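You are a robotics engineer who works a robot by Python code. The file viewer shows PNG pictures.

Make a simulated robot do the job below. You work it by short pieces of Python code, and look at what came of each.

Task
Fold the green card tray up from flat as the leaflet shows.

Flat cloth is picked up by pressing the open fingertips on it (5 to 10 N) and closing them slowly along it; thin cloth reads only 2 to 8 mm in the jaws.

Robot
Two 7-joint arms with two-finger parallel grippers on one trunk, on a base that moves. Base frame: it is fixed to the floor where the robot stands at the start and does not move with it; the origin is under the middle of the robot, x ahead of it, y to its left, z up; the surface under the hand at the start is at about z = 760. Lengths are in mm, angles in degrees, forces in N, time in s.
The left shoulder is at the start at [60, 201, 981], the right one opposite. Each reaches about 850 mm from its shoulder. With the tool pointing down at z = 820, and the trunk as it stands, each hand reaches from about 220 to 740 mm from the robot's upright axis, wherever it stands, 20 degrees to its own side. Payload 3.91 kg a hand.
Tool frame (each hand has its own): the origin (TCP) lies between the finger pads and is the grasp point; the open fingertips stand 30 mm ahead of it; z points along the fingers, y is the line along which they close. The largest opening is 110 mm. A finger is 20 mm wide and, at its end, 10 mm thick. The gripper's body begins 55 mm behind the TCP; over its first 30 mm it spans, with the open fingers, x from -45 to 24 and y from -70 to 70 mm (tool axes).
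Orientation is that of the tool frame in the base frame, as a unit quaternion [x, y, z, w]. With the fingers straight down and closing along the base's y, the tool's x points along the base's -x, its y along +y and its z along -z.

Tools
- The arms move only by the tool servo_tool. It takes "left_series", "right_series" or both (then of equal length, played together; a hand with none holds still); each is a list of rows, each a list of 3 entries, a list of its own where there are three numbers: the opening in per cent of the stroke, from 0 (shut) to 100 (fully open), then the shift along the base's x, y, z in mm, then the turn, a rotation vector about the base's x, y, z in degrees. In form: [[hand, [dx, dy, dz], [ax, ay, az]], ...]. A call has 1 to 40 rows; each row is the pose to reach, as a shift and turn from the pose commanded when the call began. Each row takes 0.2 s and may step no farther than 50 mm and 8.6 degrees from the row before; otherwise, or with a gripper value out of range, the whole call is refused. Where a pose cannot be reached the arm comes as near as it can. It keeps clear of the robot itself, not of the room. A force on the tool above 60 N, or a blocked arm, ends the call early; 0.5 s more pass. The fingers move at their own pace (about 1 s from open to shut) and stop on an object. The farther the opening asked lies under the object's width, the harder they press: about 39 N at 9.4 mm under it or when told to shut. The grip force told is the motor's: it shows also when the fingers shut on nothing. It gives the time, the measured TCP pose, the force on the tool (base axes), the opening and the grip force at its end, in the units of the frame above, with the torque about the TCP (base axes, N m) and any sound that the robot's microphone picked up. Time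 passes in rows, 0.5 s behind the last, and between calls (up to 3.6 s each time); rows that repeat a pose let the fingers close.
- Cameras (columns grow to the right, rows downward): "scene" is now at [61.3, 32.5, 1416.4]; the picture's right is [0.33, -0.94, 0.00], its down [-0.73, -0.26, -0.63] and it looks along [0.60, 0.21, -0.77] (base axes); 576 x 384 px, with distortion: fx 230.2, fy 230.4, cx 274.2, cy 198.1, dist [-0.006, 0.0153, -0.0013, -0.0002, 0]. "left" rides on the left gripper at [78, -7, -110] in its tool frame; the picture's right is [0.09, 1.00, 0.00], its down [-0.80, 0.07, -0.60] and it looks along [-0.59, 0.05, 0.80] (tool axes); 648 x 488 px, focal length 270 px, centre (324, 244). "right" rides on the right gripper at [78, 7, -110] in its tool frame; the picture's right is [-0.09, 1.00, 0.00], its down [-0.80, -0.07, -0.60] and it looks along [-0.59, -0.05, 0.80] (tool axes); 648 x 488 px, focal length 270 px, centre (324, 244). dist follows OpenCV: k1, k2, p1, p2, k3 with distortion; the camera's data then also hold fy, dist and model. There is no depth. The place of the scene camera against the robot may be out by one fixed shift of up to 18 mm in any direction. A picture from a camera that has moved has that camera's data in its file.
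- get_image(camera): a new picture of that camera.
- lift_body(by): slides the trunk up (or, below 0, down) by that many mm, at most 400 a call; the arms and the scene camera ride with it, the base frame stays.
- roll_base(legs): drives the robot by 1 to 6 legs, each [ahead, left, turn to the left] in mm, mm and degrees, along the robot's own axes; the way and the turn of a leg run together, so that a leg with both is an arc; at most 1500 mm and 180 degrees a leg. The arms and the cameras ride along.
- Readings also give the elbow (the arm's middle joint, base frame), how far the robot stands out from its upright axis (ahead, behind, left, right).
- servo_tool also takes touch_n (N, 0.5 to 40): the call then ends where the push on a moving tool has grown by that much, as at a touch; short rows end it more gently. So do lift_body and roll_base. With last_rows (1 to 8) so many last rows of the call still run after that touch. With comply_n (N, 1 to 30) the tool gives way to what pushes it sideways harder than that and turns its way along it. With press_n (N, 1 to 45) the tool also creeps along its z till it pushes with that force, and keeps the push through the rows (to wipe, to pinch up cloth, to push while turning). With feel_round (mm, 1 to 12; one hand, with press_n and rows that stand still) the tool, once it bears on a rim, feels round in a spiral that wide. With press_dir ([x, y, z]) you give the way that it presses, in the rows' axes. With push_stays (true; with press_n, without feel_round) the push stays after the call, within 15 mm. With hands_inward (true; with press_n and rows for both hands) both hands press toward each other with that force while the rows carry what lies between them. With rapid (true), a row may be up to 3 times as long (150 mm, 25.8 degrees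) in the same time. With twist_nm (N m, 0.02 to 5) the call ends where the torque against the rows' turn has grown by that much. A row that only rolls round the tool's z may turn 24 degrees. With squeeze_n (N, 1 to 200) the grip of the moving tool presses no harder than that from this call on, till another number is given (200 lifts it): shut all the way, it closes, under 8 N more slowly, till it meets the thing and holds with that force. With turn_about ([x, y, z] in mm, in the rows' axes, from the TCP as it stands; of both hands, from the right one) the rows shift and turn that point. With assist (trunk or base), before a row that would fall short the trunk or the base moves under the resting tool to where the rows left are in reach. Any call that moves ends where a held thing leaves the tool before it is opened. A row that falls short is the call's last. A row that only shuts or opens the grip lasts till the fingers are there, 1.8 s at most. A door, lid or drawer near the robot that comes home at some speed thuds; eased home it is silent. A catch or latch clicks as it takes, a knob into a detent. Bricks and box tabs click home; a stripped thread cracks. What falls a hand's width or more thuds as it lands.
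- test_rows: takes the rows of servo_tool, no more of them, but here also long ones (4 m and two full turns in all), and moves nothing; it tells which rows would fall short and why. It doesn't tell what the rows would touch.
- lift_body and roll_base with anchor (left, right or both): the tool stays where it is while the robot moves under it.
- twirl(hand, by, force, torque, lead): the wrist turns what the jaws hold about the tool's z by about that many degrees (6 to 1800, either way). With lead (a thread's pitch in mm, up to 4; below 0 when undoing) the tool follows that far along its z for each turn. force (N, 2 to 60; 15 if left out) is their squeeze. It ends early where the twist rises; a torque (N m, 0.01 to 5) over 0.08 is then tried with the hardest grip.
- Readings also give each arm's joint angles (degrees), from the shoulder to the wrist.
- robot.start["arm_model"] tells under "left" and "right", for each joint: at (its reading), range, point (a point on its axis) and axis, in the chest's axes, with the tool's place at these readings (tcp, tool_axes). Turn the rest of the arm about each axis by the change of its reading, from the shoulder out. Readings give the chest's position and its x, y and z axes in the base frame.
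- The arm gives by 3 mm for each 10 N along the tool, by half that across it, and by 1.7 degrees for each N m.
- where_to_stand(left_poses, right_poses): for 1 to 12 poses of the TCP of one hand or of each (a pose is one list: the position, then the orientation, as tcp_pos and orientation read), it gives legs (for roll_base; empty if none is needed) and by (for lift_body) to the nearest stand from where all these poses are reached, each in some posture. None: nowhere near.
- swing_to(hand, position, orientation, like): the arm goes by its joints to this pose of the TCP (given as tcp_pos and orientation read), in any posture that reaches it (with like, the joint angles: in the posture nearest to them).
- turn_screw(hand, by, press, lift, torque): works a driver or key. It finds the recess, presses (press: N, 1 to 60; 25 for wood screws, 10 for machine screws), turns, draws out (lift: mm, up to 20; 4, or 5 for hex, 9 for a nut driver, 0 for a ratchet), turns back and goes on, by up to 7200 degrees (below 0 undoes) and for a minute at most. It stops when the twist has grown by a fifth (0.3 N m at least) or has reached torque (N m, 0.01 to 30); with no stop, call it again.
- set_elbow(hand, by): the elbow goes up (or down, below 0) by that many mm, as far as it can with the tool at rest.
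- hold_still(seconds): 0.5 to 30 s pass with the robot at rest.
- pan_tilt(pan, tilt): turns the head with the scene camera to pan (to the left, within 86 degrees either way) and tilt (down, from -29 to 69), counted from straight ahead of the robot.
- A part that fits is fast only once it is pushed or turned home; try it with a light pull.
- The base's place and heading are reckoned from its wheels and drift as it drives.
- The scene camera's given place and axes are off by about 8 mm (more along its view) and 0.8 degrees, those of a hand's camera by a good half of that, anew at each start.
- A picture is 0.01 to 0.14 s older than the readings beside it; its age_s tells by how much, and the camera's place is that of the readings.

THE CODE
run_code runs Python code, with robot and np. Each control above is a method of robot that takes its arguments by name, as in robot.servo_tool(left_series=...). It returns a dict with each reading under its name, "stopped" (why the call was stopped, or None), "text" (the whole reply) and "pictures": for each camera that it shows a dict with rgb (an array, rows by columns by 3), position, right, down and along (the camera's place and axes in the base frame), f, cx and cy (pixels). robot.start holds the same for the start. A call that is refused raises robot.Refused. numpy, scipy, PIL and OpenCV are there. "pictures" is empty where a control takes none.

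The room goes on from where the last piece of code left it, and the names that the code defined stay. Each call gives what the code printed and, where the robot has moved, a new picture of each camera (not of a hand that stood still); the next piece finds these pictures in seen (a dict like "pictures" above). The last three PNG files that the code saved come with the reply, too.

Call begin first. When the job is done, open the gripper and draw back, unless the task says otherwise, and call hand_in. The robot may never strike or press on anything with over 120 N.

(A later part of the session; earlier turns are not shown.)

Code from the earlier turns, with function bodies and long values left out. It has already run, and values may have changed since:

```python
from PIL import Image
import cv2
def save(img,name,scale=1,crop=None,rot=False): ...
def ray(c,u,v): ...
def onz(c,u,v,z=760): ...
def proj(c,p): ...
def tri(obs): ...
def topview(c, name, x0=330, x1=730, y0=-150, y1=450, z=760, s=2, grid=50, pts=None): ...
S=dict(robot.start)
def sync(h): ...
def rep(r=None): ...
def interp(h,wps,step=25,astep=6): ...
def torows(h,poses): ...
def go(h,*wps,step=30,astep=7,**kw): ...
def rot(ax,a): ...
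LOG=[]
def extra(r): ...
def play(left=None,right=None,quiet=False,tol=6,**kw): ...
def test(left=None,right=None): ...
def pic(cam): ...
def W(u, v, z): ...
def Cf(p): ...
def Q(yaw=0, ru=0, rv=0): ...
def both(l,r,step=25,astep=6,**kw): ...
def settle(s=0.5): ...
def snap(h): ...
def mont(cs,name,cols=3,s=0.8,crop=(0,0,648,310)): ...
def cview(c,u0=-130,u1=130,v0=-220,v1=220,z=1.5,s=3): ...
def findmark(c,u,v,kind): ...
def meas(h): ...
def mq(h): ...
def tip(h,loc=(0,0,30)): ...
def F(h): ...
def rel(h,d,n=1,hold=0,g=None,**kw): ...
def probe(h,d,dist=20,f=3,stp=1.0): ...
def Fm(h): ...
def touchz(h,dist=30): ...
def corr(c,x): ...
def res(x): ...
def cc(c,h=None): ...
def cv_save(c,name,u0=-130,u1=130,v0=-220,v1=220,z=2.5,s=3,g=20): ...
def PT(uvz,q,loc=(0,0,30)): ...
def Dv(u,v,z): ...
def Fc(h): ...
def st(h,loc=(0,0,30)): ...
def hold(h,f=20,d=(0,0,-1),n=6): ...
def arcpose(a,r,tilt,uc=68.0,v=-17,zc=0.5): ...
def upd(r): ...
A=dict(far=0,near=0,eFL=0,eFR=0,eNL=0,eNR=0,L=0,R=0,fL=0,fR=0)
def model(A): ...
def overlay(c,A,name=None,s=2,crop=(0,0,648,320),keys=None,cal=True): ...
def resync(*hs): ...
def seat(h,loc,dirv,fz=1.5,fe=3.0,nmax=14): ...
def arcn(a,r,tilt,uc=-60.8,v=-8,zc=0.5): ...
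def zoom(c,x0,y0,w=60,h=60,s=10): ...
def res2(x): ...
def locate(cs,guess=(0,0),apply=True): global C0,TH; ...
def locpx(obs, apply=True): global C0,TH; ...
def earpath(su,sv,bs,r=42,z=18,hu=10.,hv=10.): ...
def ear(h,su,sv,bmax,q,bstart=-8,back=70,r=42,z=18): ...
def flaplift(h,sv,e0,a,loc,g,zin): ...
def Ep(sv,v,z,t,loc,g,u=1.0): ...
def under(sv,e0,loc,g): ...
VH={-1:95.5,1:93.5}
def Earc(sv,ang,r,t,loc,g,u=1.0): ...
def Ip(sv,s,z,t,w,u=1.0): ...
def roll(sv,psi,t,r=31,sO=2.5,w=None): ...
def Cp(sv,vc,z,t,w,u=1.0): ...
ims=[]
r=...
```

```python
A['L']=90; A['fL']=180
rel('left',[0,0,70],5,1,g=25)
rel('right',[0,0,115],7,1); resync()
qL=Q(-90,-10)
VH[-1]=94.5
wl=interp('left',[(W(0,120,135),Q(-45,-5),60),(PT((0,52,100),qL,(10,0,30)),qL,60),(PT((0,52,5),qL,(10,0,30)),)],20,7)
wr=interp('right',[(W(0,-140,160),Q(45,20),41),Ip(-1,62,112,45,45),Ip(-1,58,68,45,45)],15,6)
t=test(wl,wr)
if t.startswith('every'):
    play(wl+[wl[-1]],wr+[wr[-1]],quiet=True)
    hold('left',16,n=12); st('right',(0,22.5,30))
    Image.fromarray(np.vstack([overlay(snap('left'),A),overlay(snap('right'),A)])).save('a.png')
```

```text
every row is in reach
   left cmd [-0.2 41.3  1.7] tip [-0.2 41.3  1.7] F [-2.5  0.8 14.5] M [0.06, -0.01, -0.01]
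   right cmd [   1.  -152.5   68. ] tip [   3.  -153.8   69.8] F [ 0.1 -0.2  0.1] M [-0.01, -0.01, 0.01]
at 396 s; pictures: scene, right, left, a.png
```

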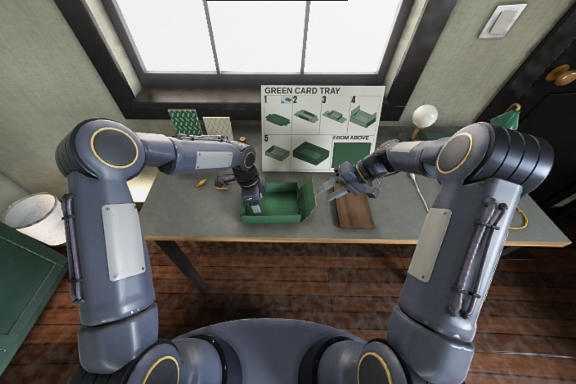

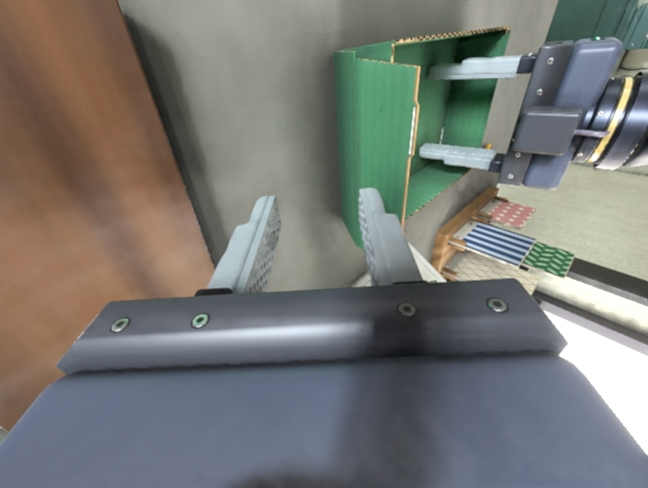

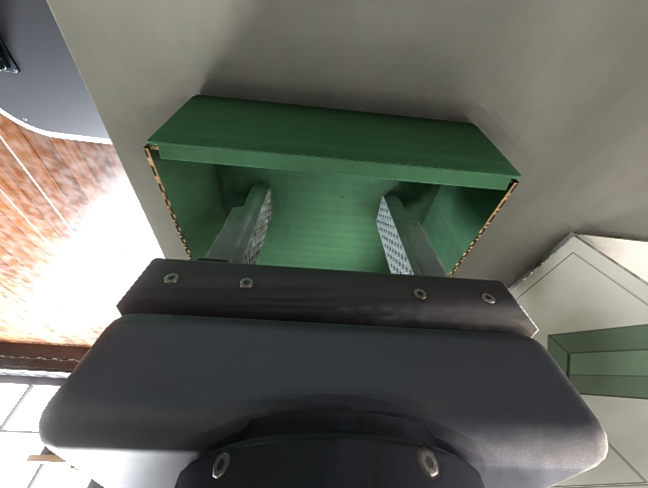

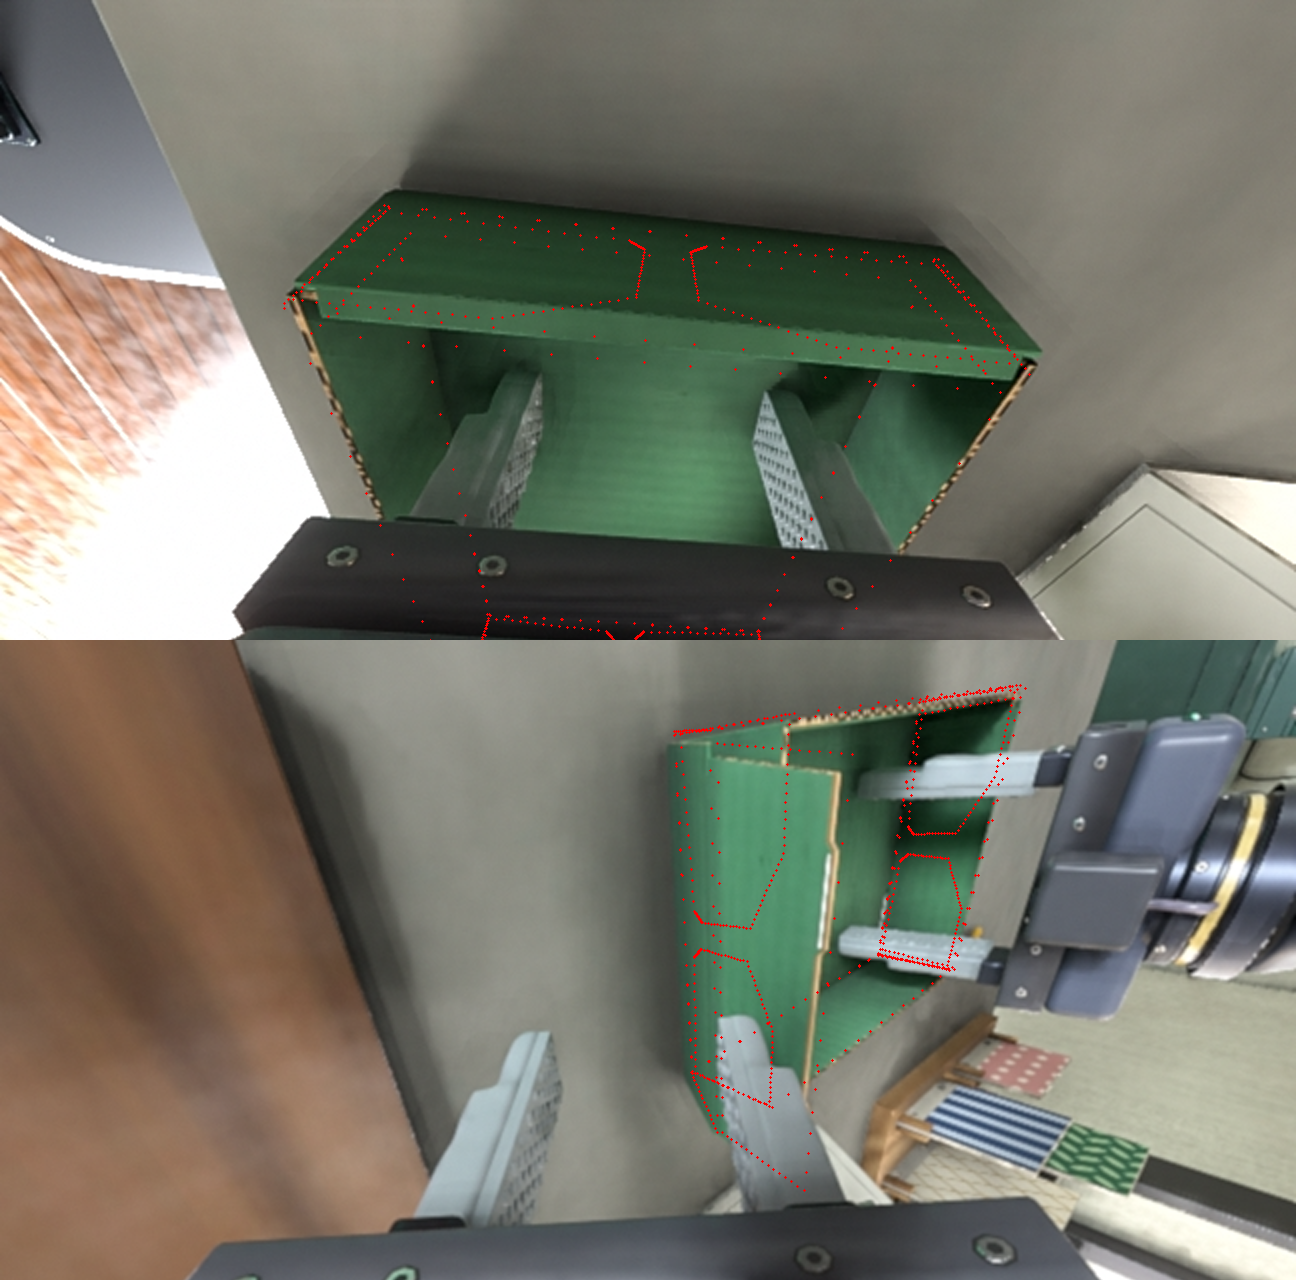

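```python
VH[-1]=93.5
w2=[Ip(-1,s,z,45,45) for s,z in [(50,67),(44,67),(36,69.5),(28,71.5),(20,73),(12,74),(4,74),(-4,74),(-11,73.5),(-17,72.5),(-23,71)]]
seq=[(52,44,45),(60,42,45),(68,38,45),(76,35,45),(84,31,45),(92,27,41)]
w3=[roll(-1,p,t,w=ww)[0] for p,t,ww in seq]; w3=[x for x in w3 for _ in range(2)]
t=test(right=w2+w3)
play(right=w2+[w2[-1]]*2,quiet=True); st('right',(0,22.5,30))
c=snap('right'); A['R']=90; A['fR']=45; i1=overlay(c,A)
play(right=w3+[w3[-1]]*2,quiet=True); st('right'); print(S['right_opening'],S['right_grip_force'])
c=snap('right'); A['fR']=92; i2=overlay(c,A)
Image.fromarray(np.vstack([i1,i2])).save('a.png')
```

```text
every row is in reach
   right cmd [  1.  -70.5  71. ] tip [  2.  -73.   72.7] F [ 0.3 -2.1  0.5] M [0.02, 0.0, 0.02]
   right cmd [  1.  -78.7  41.1] tip [  1.7 -79.1  43.3] F [0.3 0.3 1.3] M [0.05, -0.01, -0.05]
41.1 0.9
at 401 s; pictures: scene, right, a.png
```

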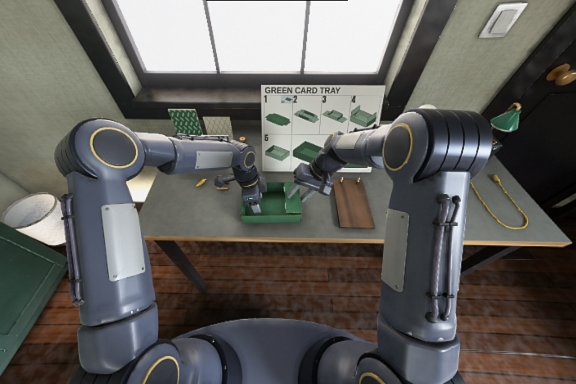

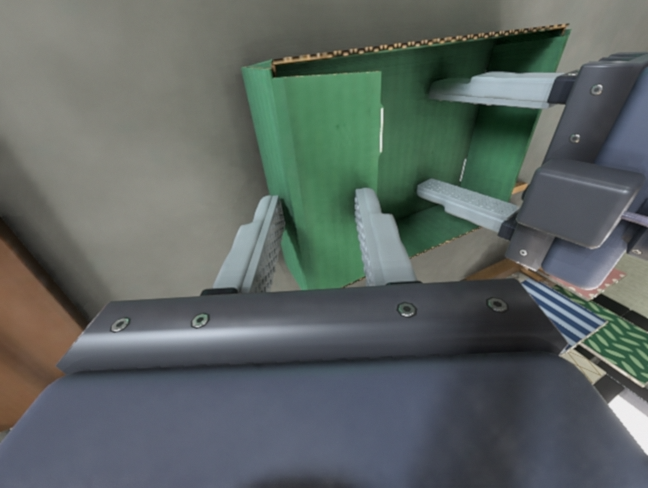

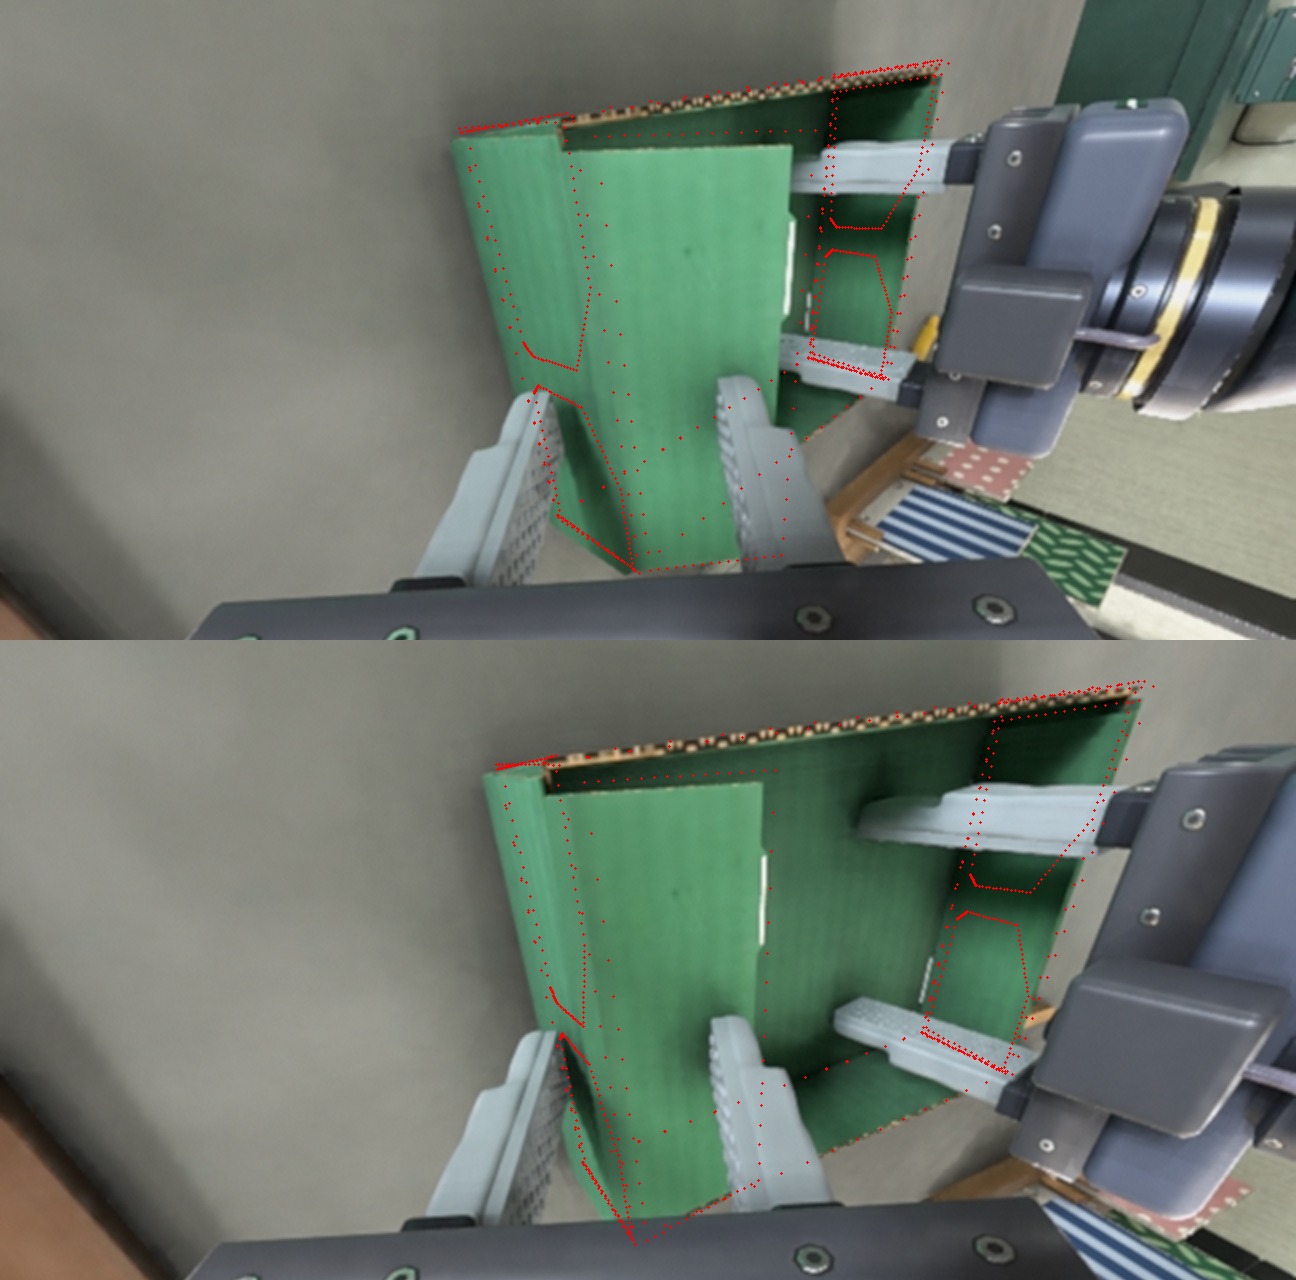

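```python
VH[-1]=94.5
ims=[]
for p,t_,ww in [(99,24,41),(107,21,37.3),(114,18,37.3),(121,15,33.5),(131,11,29.8),(141,8,26),(150,5,22),(158,3,18.3),(165,1,14.8)]:
    x,info=roll(-1,p,t_,r=32,w=ww)
    r=play(right=[x]*3,quiet=True,squeeze_n=20); print(p,S['right_opening'],S['right_grip_force'],end=''); st('right')
    if abs(Fc('right')[1])>7: break
    if p in(131,150,165):
        c=snap('right'); ims.append(cv2.resize(np.ascontiguousarray(c['rgb'][40:290,220:420]),None,fx=2.6,fy=2.6,interpolation=cv2.INTER_CUBIC))
Image.fromarray(np.hstack(ims)).save('a.png')
```

```text
99 41.1 0.2   right cmd [  1.  -79.2  38.1] tip [  2.5 -79.6  39.2] F [-0.2  0.3  1.5] M [0.06, 0.0, -0.02]
107 37.1 1.3   right cmd [  1.  -78.5  35.4] tip [  2.6 -78.7  36.1] F [-0.3 -0.2  1.5] M [-0.03, 0.02, -0.02]
114 37.1 0.6   right cmd [  1.  -79.9  32.6] tip [  2.  -79.4  33. ] F [ 0.2 -0.   1.4] M [0.03, -0.02, -0.02]
121 33.2 0.4   right cmd [  1.  -79.9  30.5] tip [  2.8 -81.1  31.3] F [-0.6 -0.3  1. ] M [0.03, -0.03, 0.0]
131 27.8 1.6   right cmd [  1.  -81.2  27.4] tip [  2.  -82.9  27.2] F [ 0.1 -0.6  1. ] M [-0.08, 0.02, 0.02]
141 25.6 1.7   right cmd [  1.  -83.   24.5] tip [  1.8 -84.6  25.5] F [-0.4 -0.3  2.1] M [0.01, 0.07, 0.01]
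150 22.0 0.3   right cmd [  1.  -84.9  22.3] tip [  3.1 -85.3  22. ] F [-0.6 -1.7  1.5] M [-0.01, 0.0, -0.01]
158 18.0 0.4   right cmd [  1.  -86.8  20.7] tip [  3.9 -86.9  21.3] F [-0.4  1.2  0.3] M [0.01, 0.02, -0.03]
165 12.2 31.9   right cmd [  1.  -88.6  19.7] tip [  2.5 -88.9  23. ] F [1.1 1.1 1.5] M [0.37, 0.04, 0.03]
at 412 s; pictures: scene, right, a.png
```

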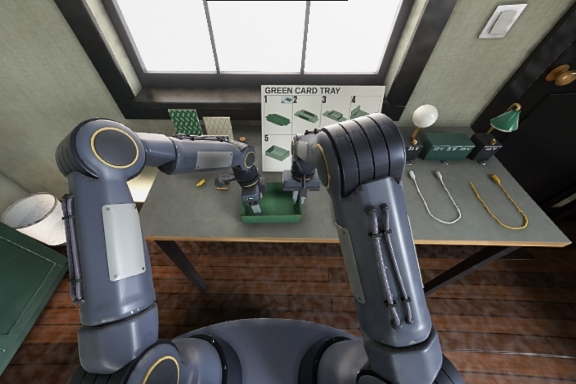

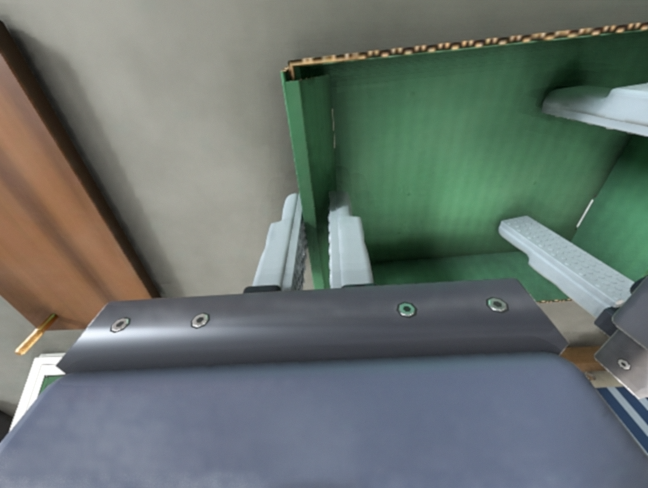

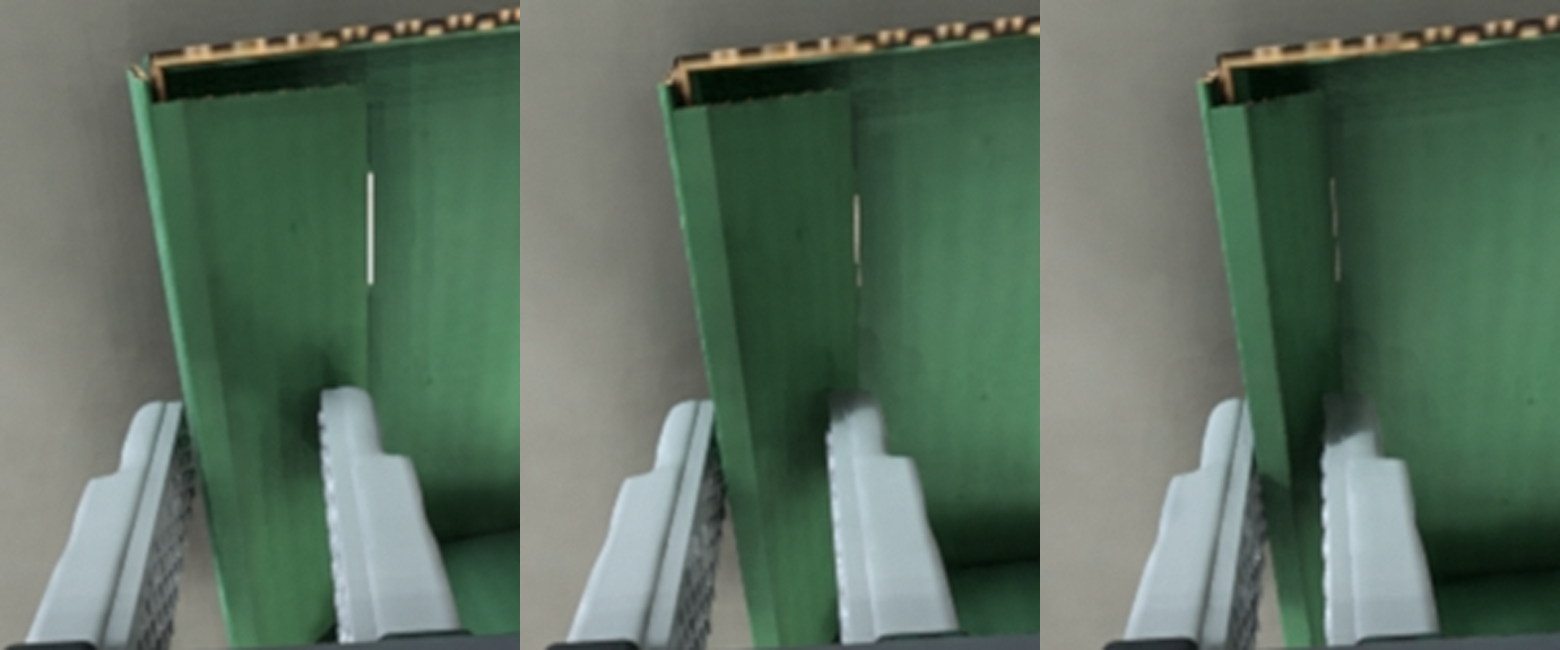

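```python
ims=[]
r=settle(); print(S['right_opening'],S['right_grip_force'])
for t_,vc,z in ((3,90.5,20.6),(6,91.5,21.2),(4,92,21.4),(2,92.5,21.4),(0.5,92.5,21.4)):
    x=Cp(-1,vc,z,t_,0)
    r=play(right=[x]*4,quiet=True,squeeze_n=20); print(t_,S['right_opening'],S['right_grip_force'],end=''); st('right')
    c=snap('right'); ims.append(cv2.resize(np.ascontiguousarray(c['rgb'][40:290,255:375]),None,fx=2.6,fy=2.6,interpolation=cv2.INTER_CUBIC))
Image.fromarray(np.hstack(ims)).save('a.png'); st('left')
```

```text
15.4 0.0
3 11.0 18.3   right cmd [  1.  -90.5  20.6] tip [  2.2 -89.5  20.3] F [0.4 2.9 0.2] M [0.17, 0.01, -0.04]
6 8.4 26.7   right cmd [  1.  -91.5  21.2] tip [  3.2 -92.3  22.1] F [1.  3.  0.1] M [-0.04, -0.01, -0.03]
4 7.3 23.2   right cmd [  1.  -92.   21.4] tip [  2.8 -91.6  23.4] F [1.  2.5 0.1] M [0.05, 0.0, -0.05]
2 6.4 19.9   right cmd [  1.  -92.5  21.4] tip [  2.1 -93.1  21.7] F [ 1.7  2.6 -0.3] M [-0.01, 0.0, -0.23]
0.5 6.0 18.3   right cmd [  1.  -92.5  21.4] tip [  2.  -93.6  21.8] F [2.  2.8 0.1] M [-0.07, -0.08, -0.04]
   left cmd [-0.2 41.3  1.7] tip [ 0.4 41.3  1.7] F [-2.5 -1.  15.1] M [0.01, 0.06, -0.02]
at 418 s; pictures: scene, right, a.png
```

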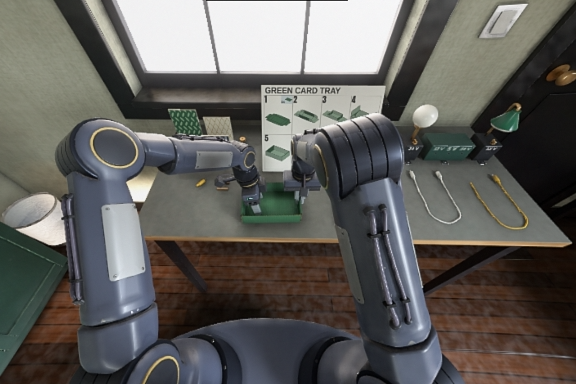

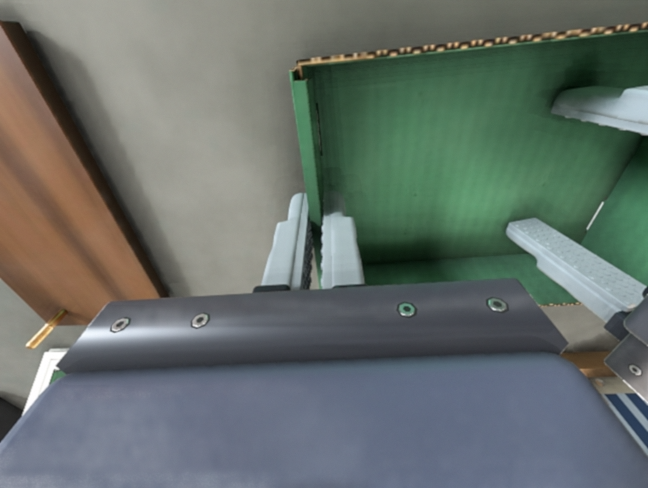

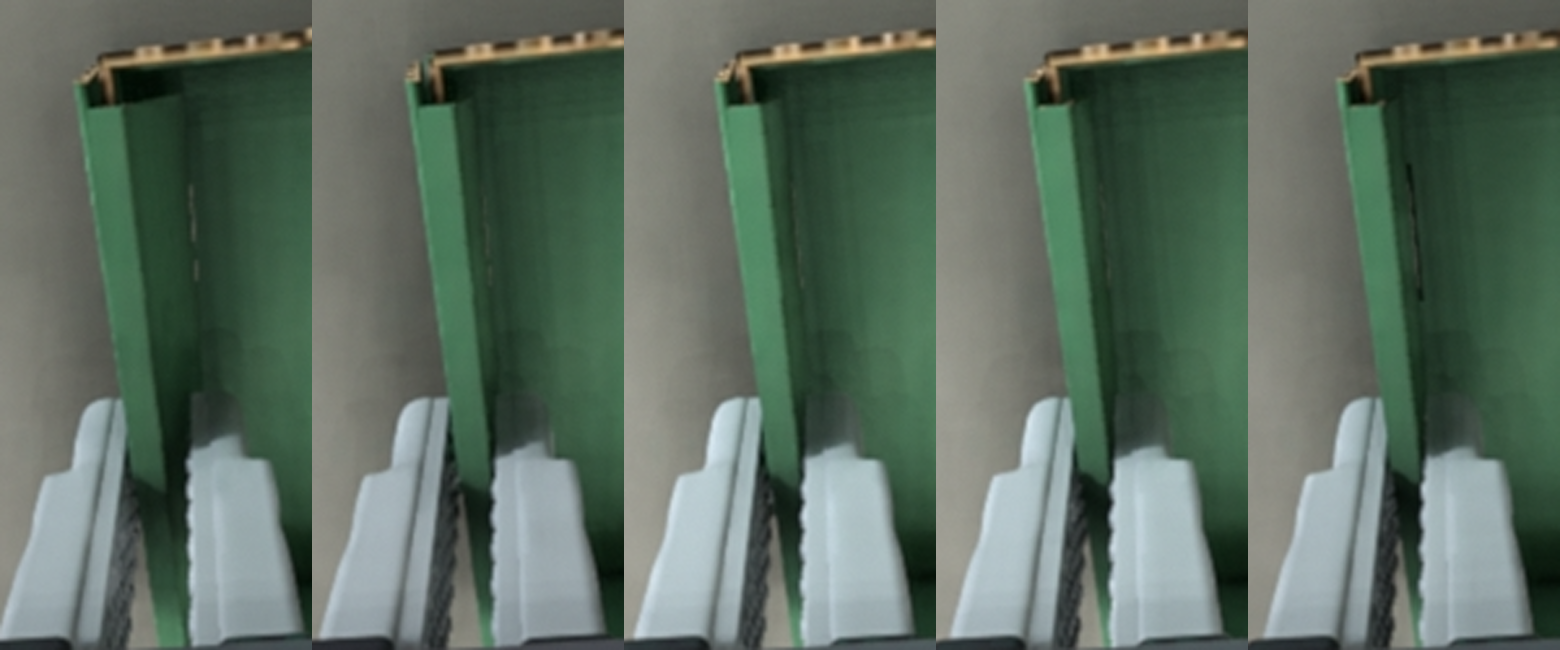

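```python
ims=[]
for t_,vc,z,ww,sq in ((-1,93.5,20.0,0,20),(-1,93.5,19.5,0,10),(0,93.5,19.5,0,4),(0,93.5,20,10,20),(0,93.5,20,20,20)):
    x=Cp(-1,vc,z,t_,ww)
    r=play(right=[x]*5,quiet=True,squeeze_n=sq); print(t_,S['right_opening'],S['right_grip_force'],end=''); st('right')
    c=snap('right'); ims.append(cv2.resize(np.ascontiguousarray(c['rgb'][40:290,255:375]),None,fx=2.6,fy=2.6,interpolation=cv2.INTER_CUBIC))
Image.fromarray(np.hstack(ims)).save('a.png'); st('left')
```

```text
-1 6.0 18.3   right cmd [  1.  -93.5  20. ] tip [  2.  -93.5  21.9] F [1.1 4.2 2.9] M [0.24, -0.01, -0.02]
-1 6.1 12.0   right cmd [  1.  -93.5  19.5] tip [  2.  -93.5  21.9] F [0.5 3.2 3. ] M [0.16, 0.15, 0.04]
0 6.5 4.8   right cmd [  1.  -93.5  19.5] tip [  2.1 -93.6  21.9] F [1.  2.7 3.1] M [0.06, 0.06, 0.01]
0 9.8 0.2   right cmd [  1.  -93.5  20. ] tip [  1.2 -94.3  21. ] F [ 0.1  1.  -0.2] M [0.03, -0.01, -0.05]
0 19.6 0.1   right cmd [  1.  -93.5  20. ] tip [  2.1 -94.9  21.8] F [ 0.1  0.1 -0.2] M [-0.01, 0.01, 0.03]
   left cmd [-0.2 41.3  1.7] tip [ 0.3 41.2  1.7] F [-0.3 -0.5 16.5] M [0.0, 0.09, -0.06]
at 425 s; pictures: scene, right, a.png
```

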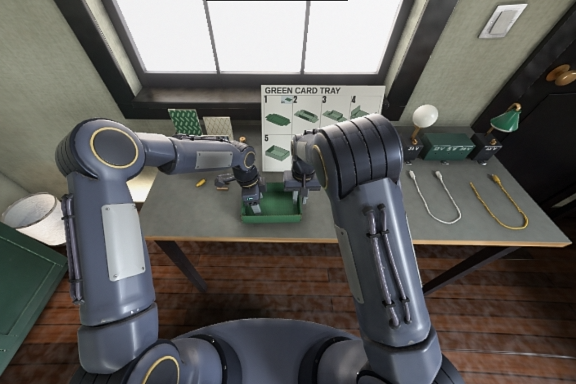

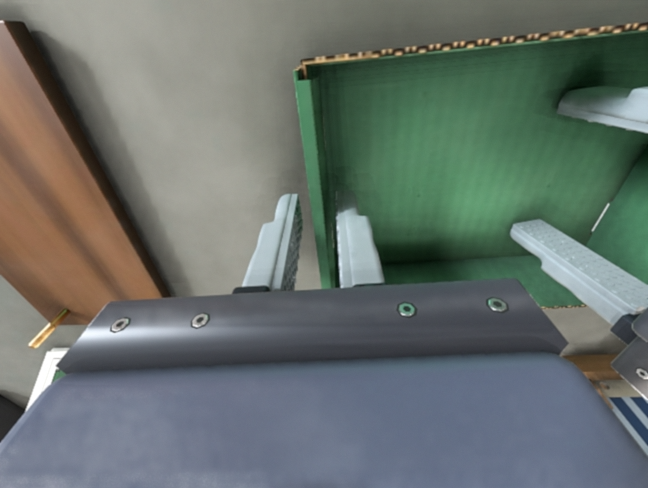

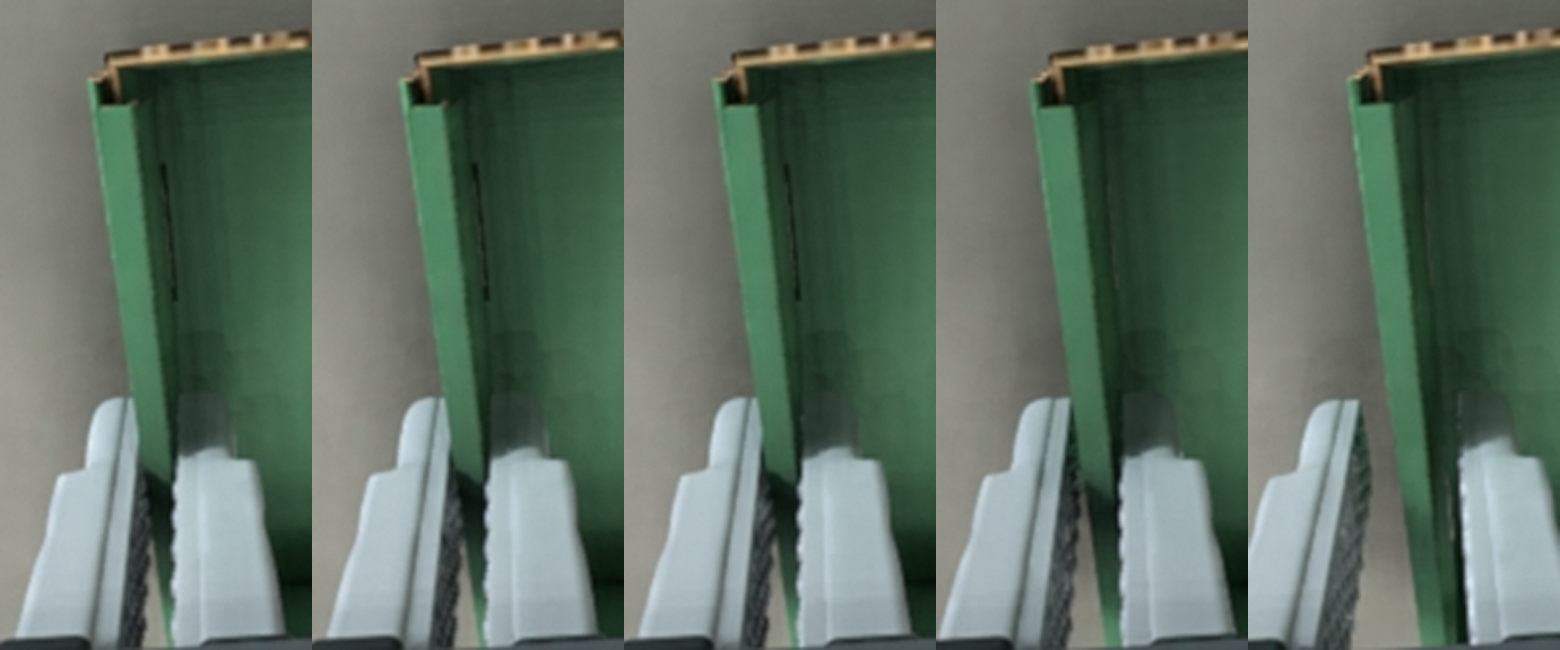

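```python
A['R']=90; A['fR']=180
rel('right',[0,0,70],5,1,g=25)
rel('left',[0,0,90],6,1); resync()
both([(W(0,160,150),Q(-90),100),(W(-60,400,220),Q(-45))],[(W(0,-90,130),Q(45,0),100),(W(0,-40,130),Q(90,10))],quiet=True)
def campose(h,uvz,q):
    return W(*uvz)-q.apply([78,7 if h=='right' else -7,-110])
q=Q(90,48); p=campose('right',(0,-12,108),q); print(Cf(p),Cf(p+q.apply([10,0,30])),Cf(p+q.apply([24,0,-55])))
w=interp('right',[(p+[0,0,40],q),(p,)],15,6); t=test(right=w)
if t.startswith('every'):
    play(right=w+[w[-1]]*2,quiet=True); cR1=snap('right'); save(cR1,'a.png',3.5,(100,0,560,200),rot=True)
```

```text
[  7.  121.9  92.4] [  7.  137.5  64.9] [  7.   65.  111.3]
every row is in reach
at 437 s; pictures: scene, right, left, a.png
```

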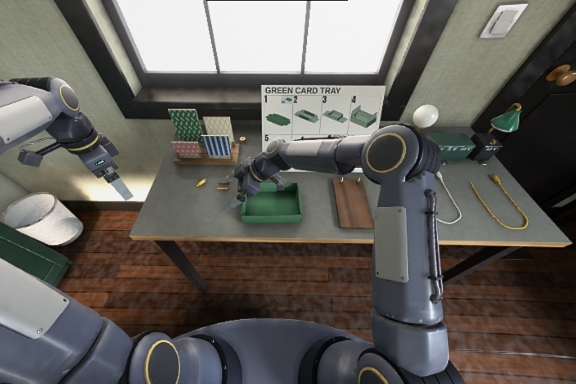

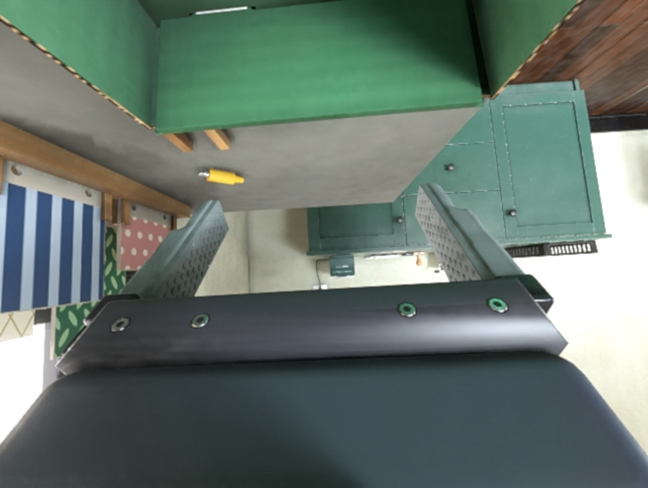

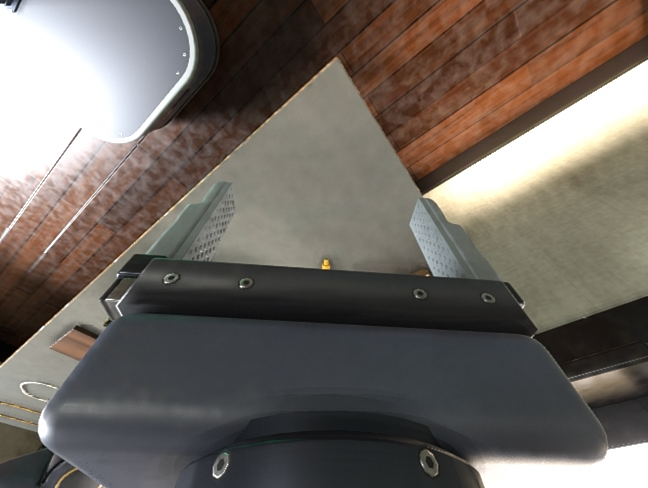

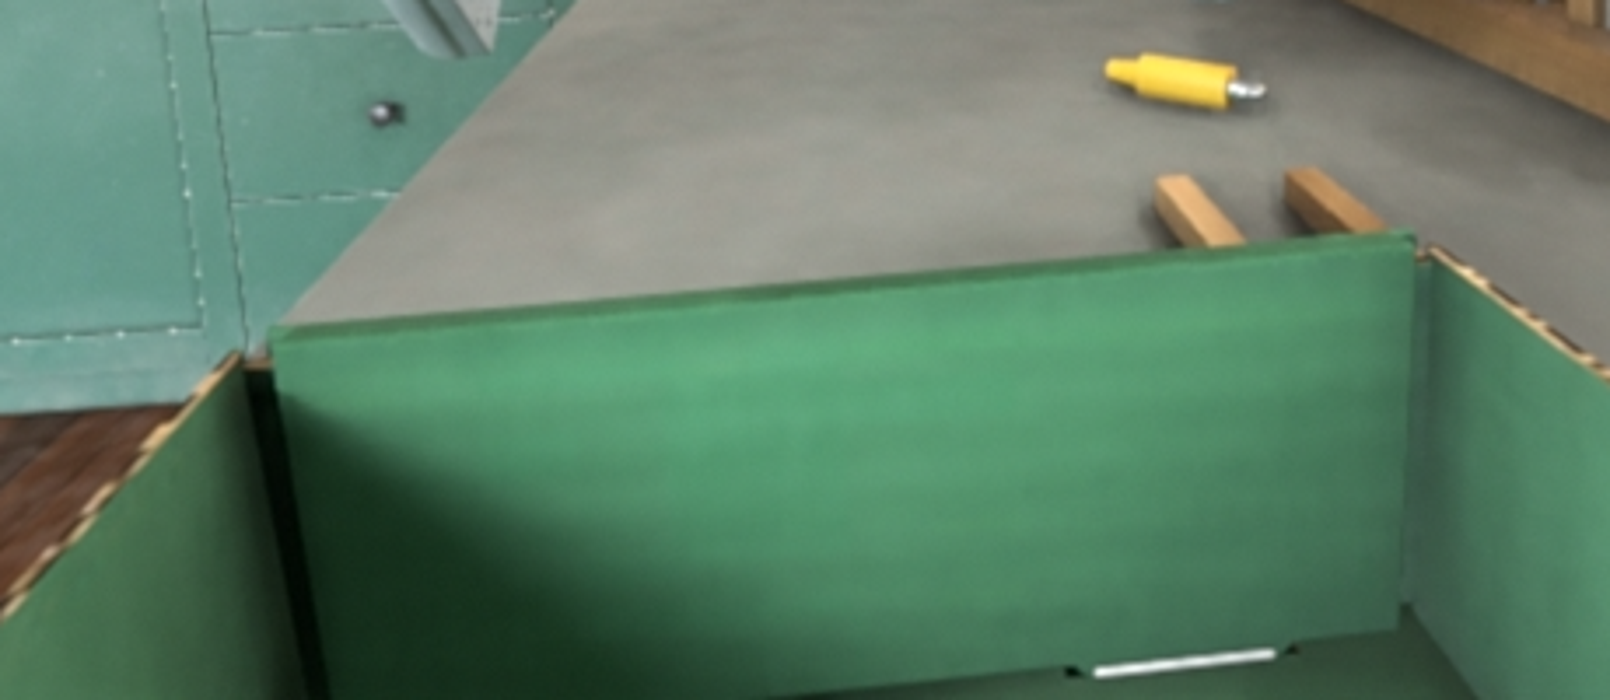

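```python
q=Q(90,42); p=campose('right',(0,-18,118),q); print(Cf(p+q.apply([10,0,30])))
go('right',(p,q),step=8,astep=3,quiet=True); settle(); cR1=snap('right')
go('right',(p+[0,0,60],q),(W(0,-120,170),Q(90,10)),(W(-60,-380,220),Q(45)),quiet=True)
q=Q(-90,-42); p=campose('left',(0,18,118),q)
w=interp('left',[(W(0,160,170),Q(-90,-10)),(p+[0,0,50],q),(p,)],22,6); t=test(left=w)
if t.startswith('every'):
    play(left=w+[w[-1]]*2,quiet=True); cL1=snap('left')
    f=lambda c: cv2.resize(np.ascontiguousarray(c['rgb'][0:190,120:530][::-1,::-1]),None,fx=3.8,fy=3.8,interpolation=cv2.INTER_CUBIC)
    Image.fromarray(np.vstack([f(cR1),f(cL1)])).save('a.png')
```

```text
[  7.  126.2  59.5]
every row is in reach
at 449 s; pictures: scene, right, left, a.png
```

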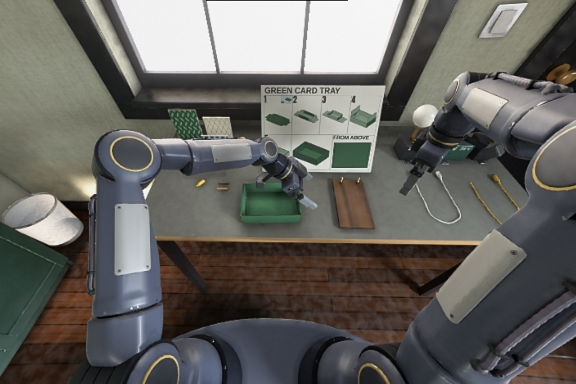

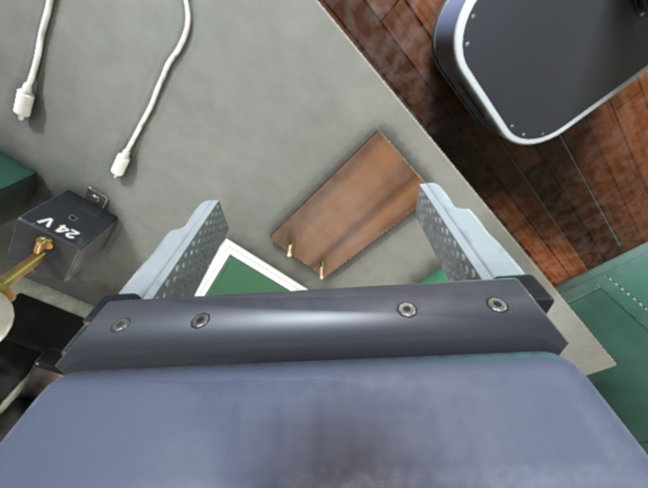

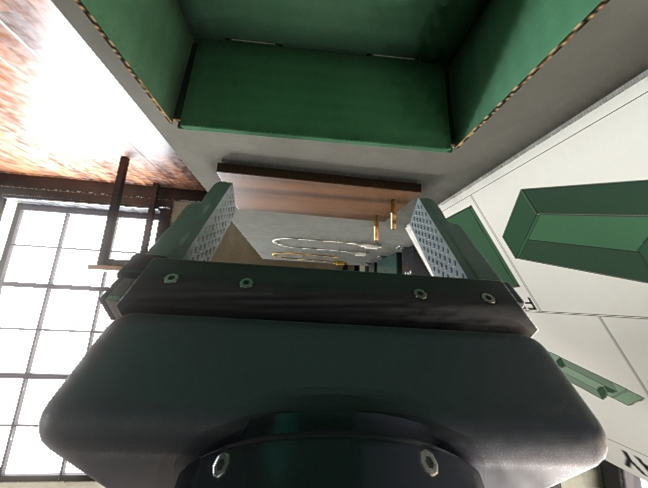

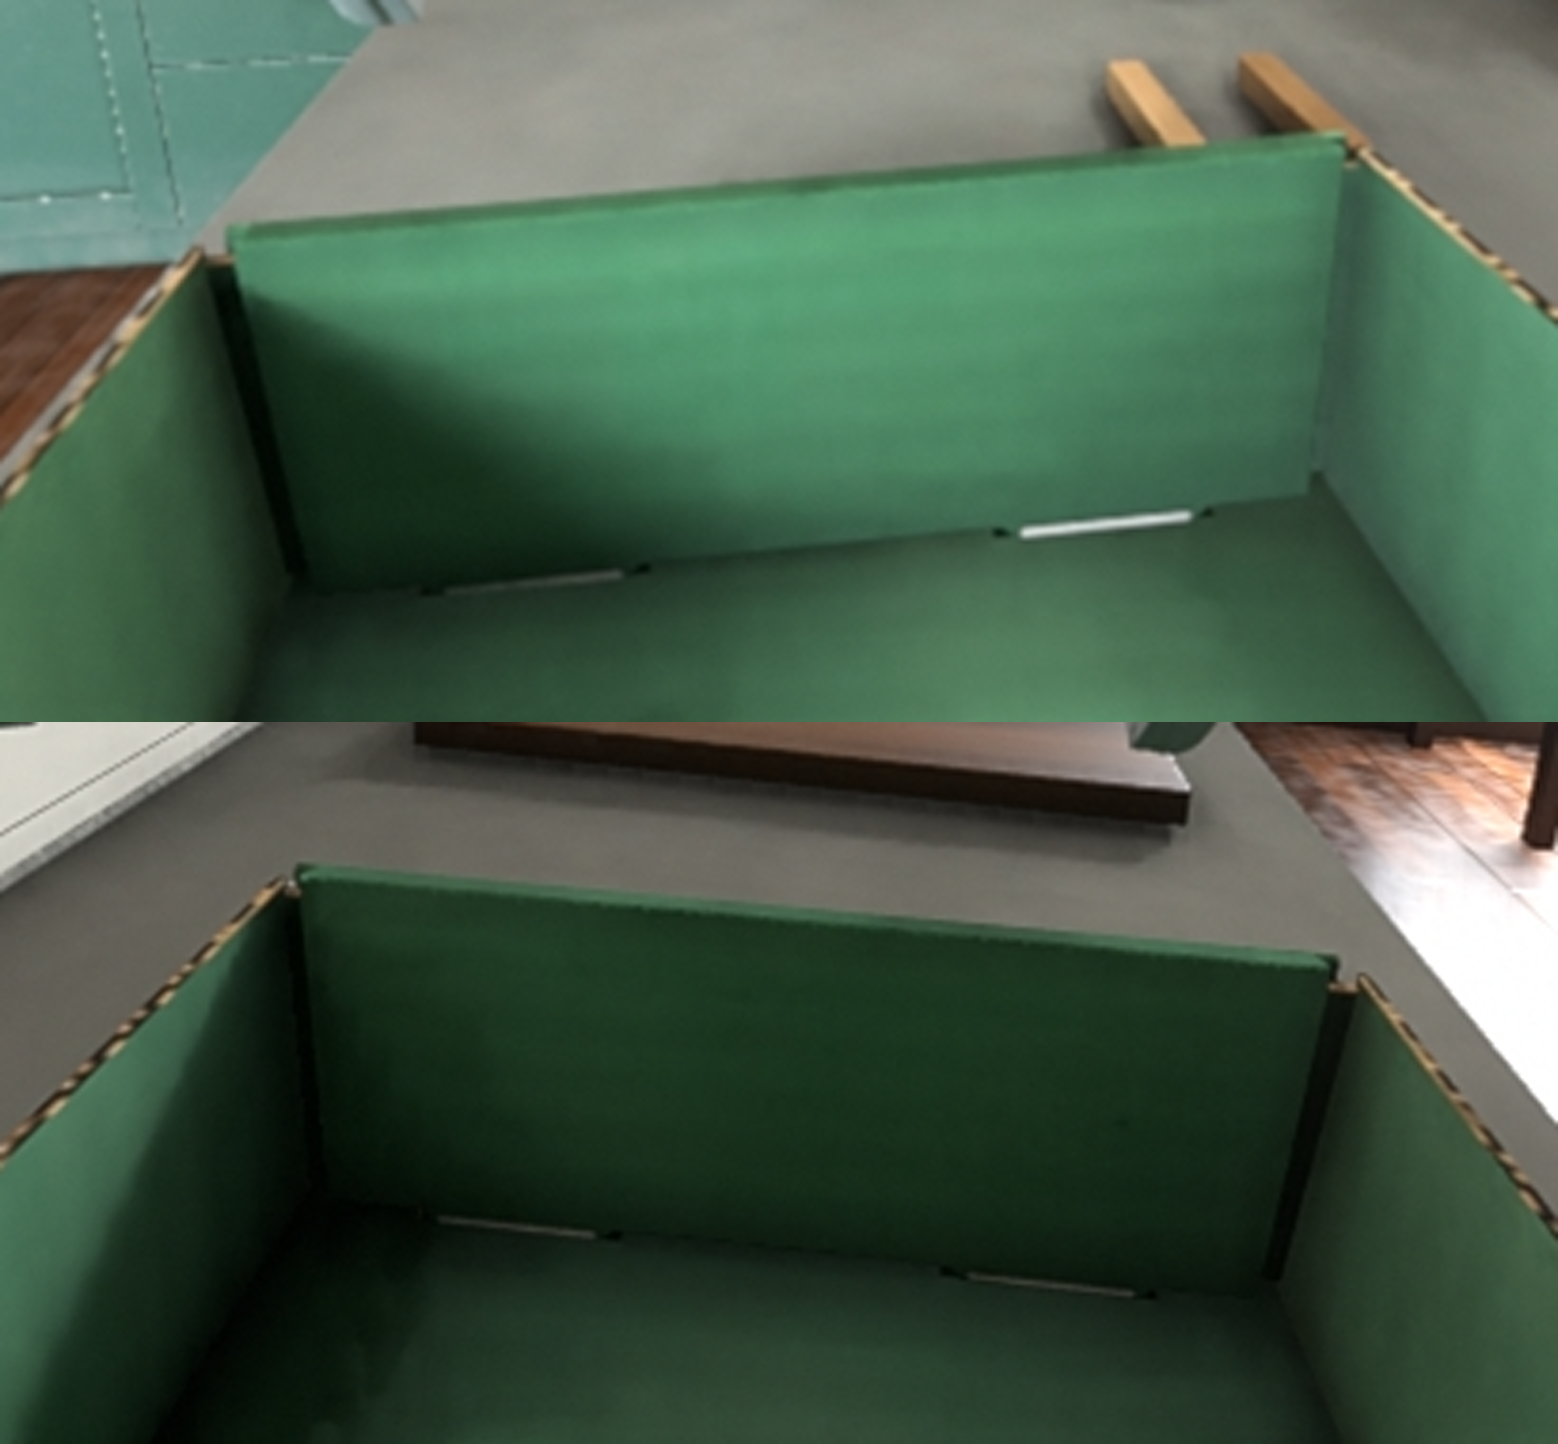

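```python
def pressrim(h,sv,q,vc):
    go(h,(PT((1,vc,90),q),q,0),quiet=True); rel(h,[0,0,0],1,4)
    go(h,(PT((1,vc,57),q),),step=10,quiet=True)
    for i in range(16):
        rel(h,[0,0,-0.8],1,2)
        f=Fc(h)
        if f[2]>0.8: st(h)
        if f[2]>8: break
    c=snap(h)
    rel(h,[0,0,50],5,1); return c
go('left',(p+[0,0,60],q),(W(0,60,160),Q(-90,0)),quiet=True)
ca=pressrim('left',1,Q(-90,12),90)
go('left',(W(0,160,170),Q(-90)),(W(-60,380,220),Q(-45),100),quiet=True)
go('right',(W(0,-130,170),Q(90),0),quiet=True)
cb=pressrim('right',-1,Q(90,-12),-91)
mont([ca,cb],'a.png',cols=1,s=2.2)
```

```text
left cmd [ 1.  90.  47.4] tip [ 2.1 89.4 47.5] F [0.1 0.4 2.5] M [0.03, -0.02, -0.03]
   left cmd [ 1.  90.  46.6] tip [ 2.1 89.6 47.2] F [0.1 0.6 3.3] M [0.01, 0.02, 0.02]
   left cmd [ 1.  90.  45.8] tip [ 2.1 89.6 47.2] F [ 0.  -0.4  3.2] M [0.06, -0.01, 0.0]
  !! ['heard: click, click']
   left cmd [ 1. 90. 45.] tip [ 2.1 89.6 47. ] F [-0.  -0.2  6. ] M [0.05, 0.01, 0.0]
   left cmd [ 1.  90.  44.2] tip [ 1.1 89.2 48.3] F [-0.8  0.   8.8] M [0.07, 0.03, -0.02]
   right cmd [  1. -91.  49.] tip [ -2.  -91.5  50.5] F [ 0.  -0.7  1.5] M [-0.02, 0.01, -0.02]
   right cmd [  1.  -91.   48.2] tip [ -2.1 -91.5  50.4] F [ 0.2 -0.3  3.8] M [-0.04, -0.01, 0.06]
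   right cmd [  1.  -91.   47.4] tip [ -2.  -91.5  50.4] F [-0.2 -0.6  4.7] M [-0.03, 0.03, -0.01]
   right cmd [  1.  -91.   46.6] tip [ -2.1 -91.6  50.3] F [-0.2  0.6  6.4] M [-0.01, 0.01, 0.01]
   right cmd [  1.  -91.   45.8] tip [ -2.1 -91.7  50.2] F [-1.2  0.6  8.4] M [-0.03, 0.01, 0.01]
at 490 s; pictures: scene, right, left, a.png
```

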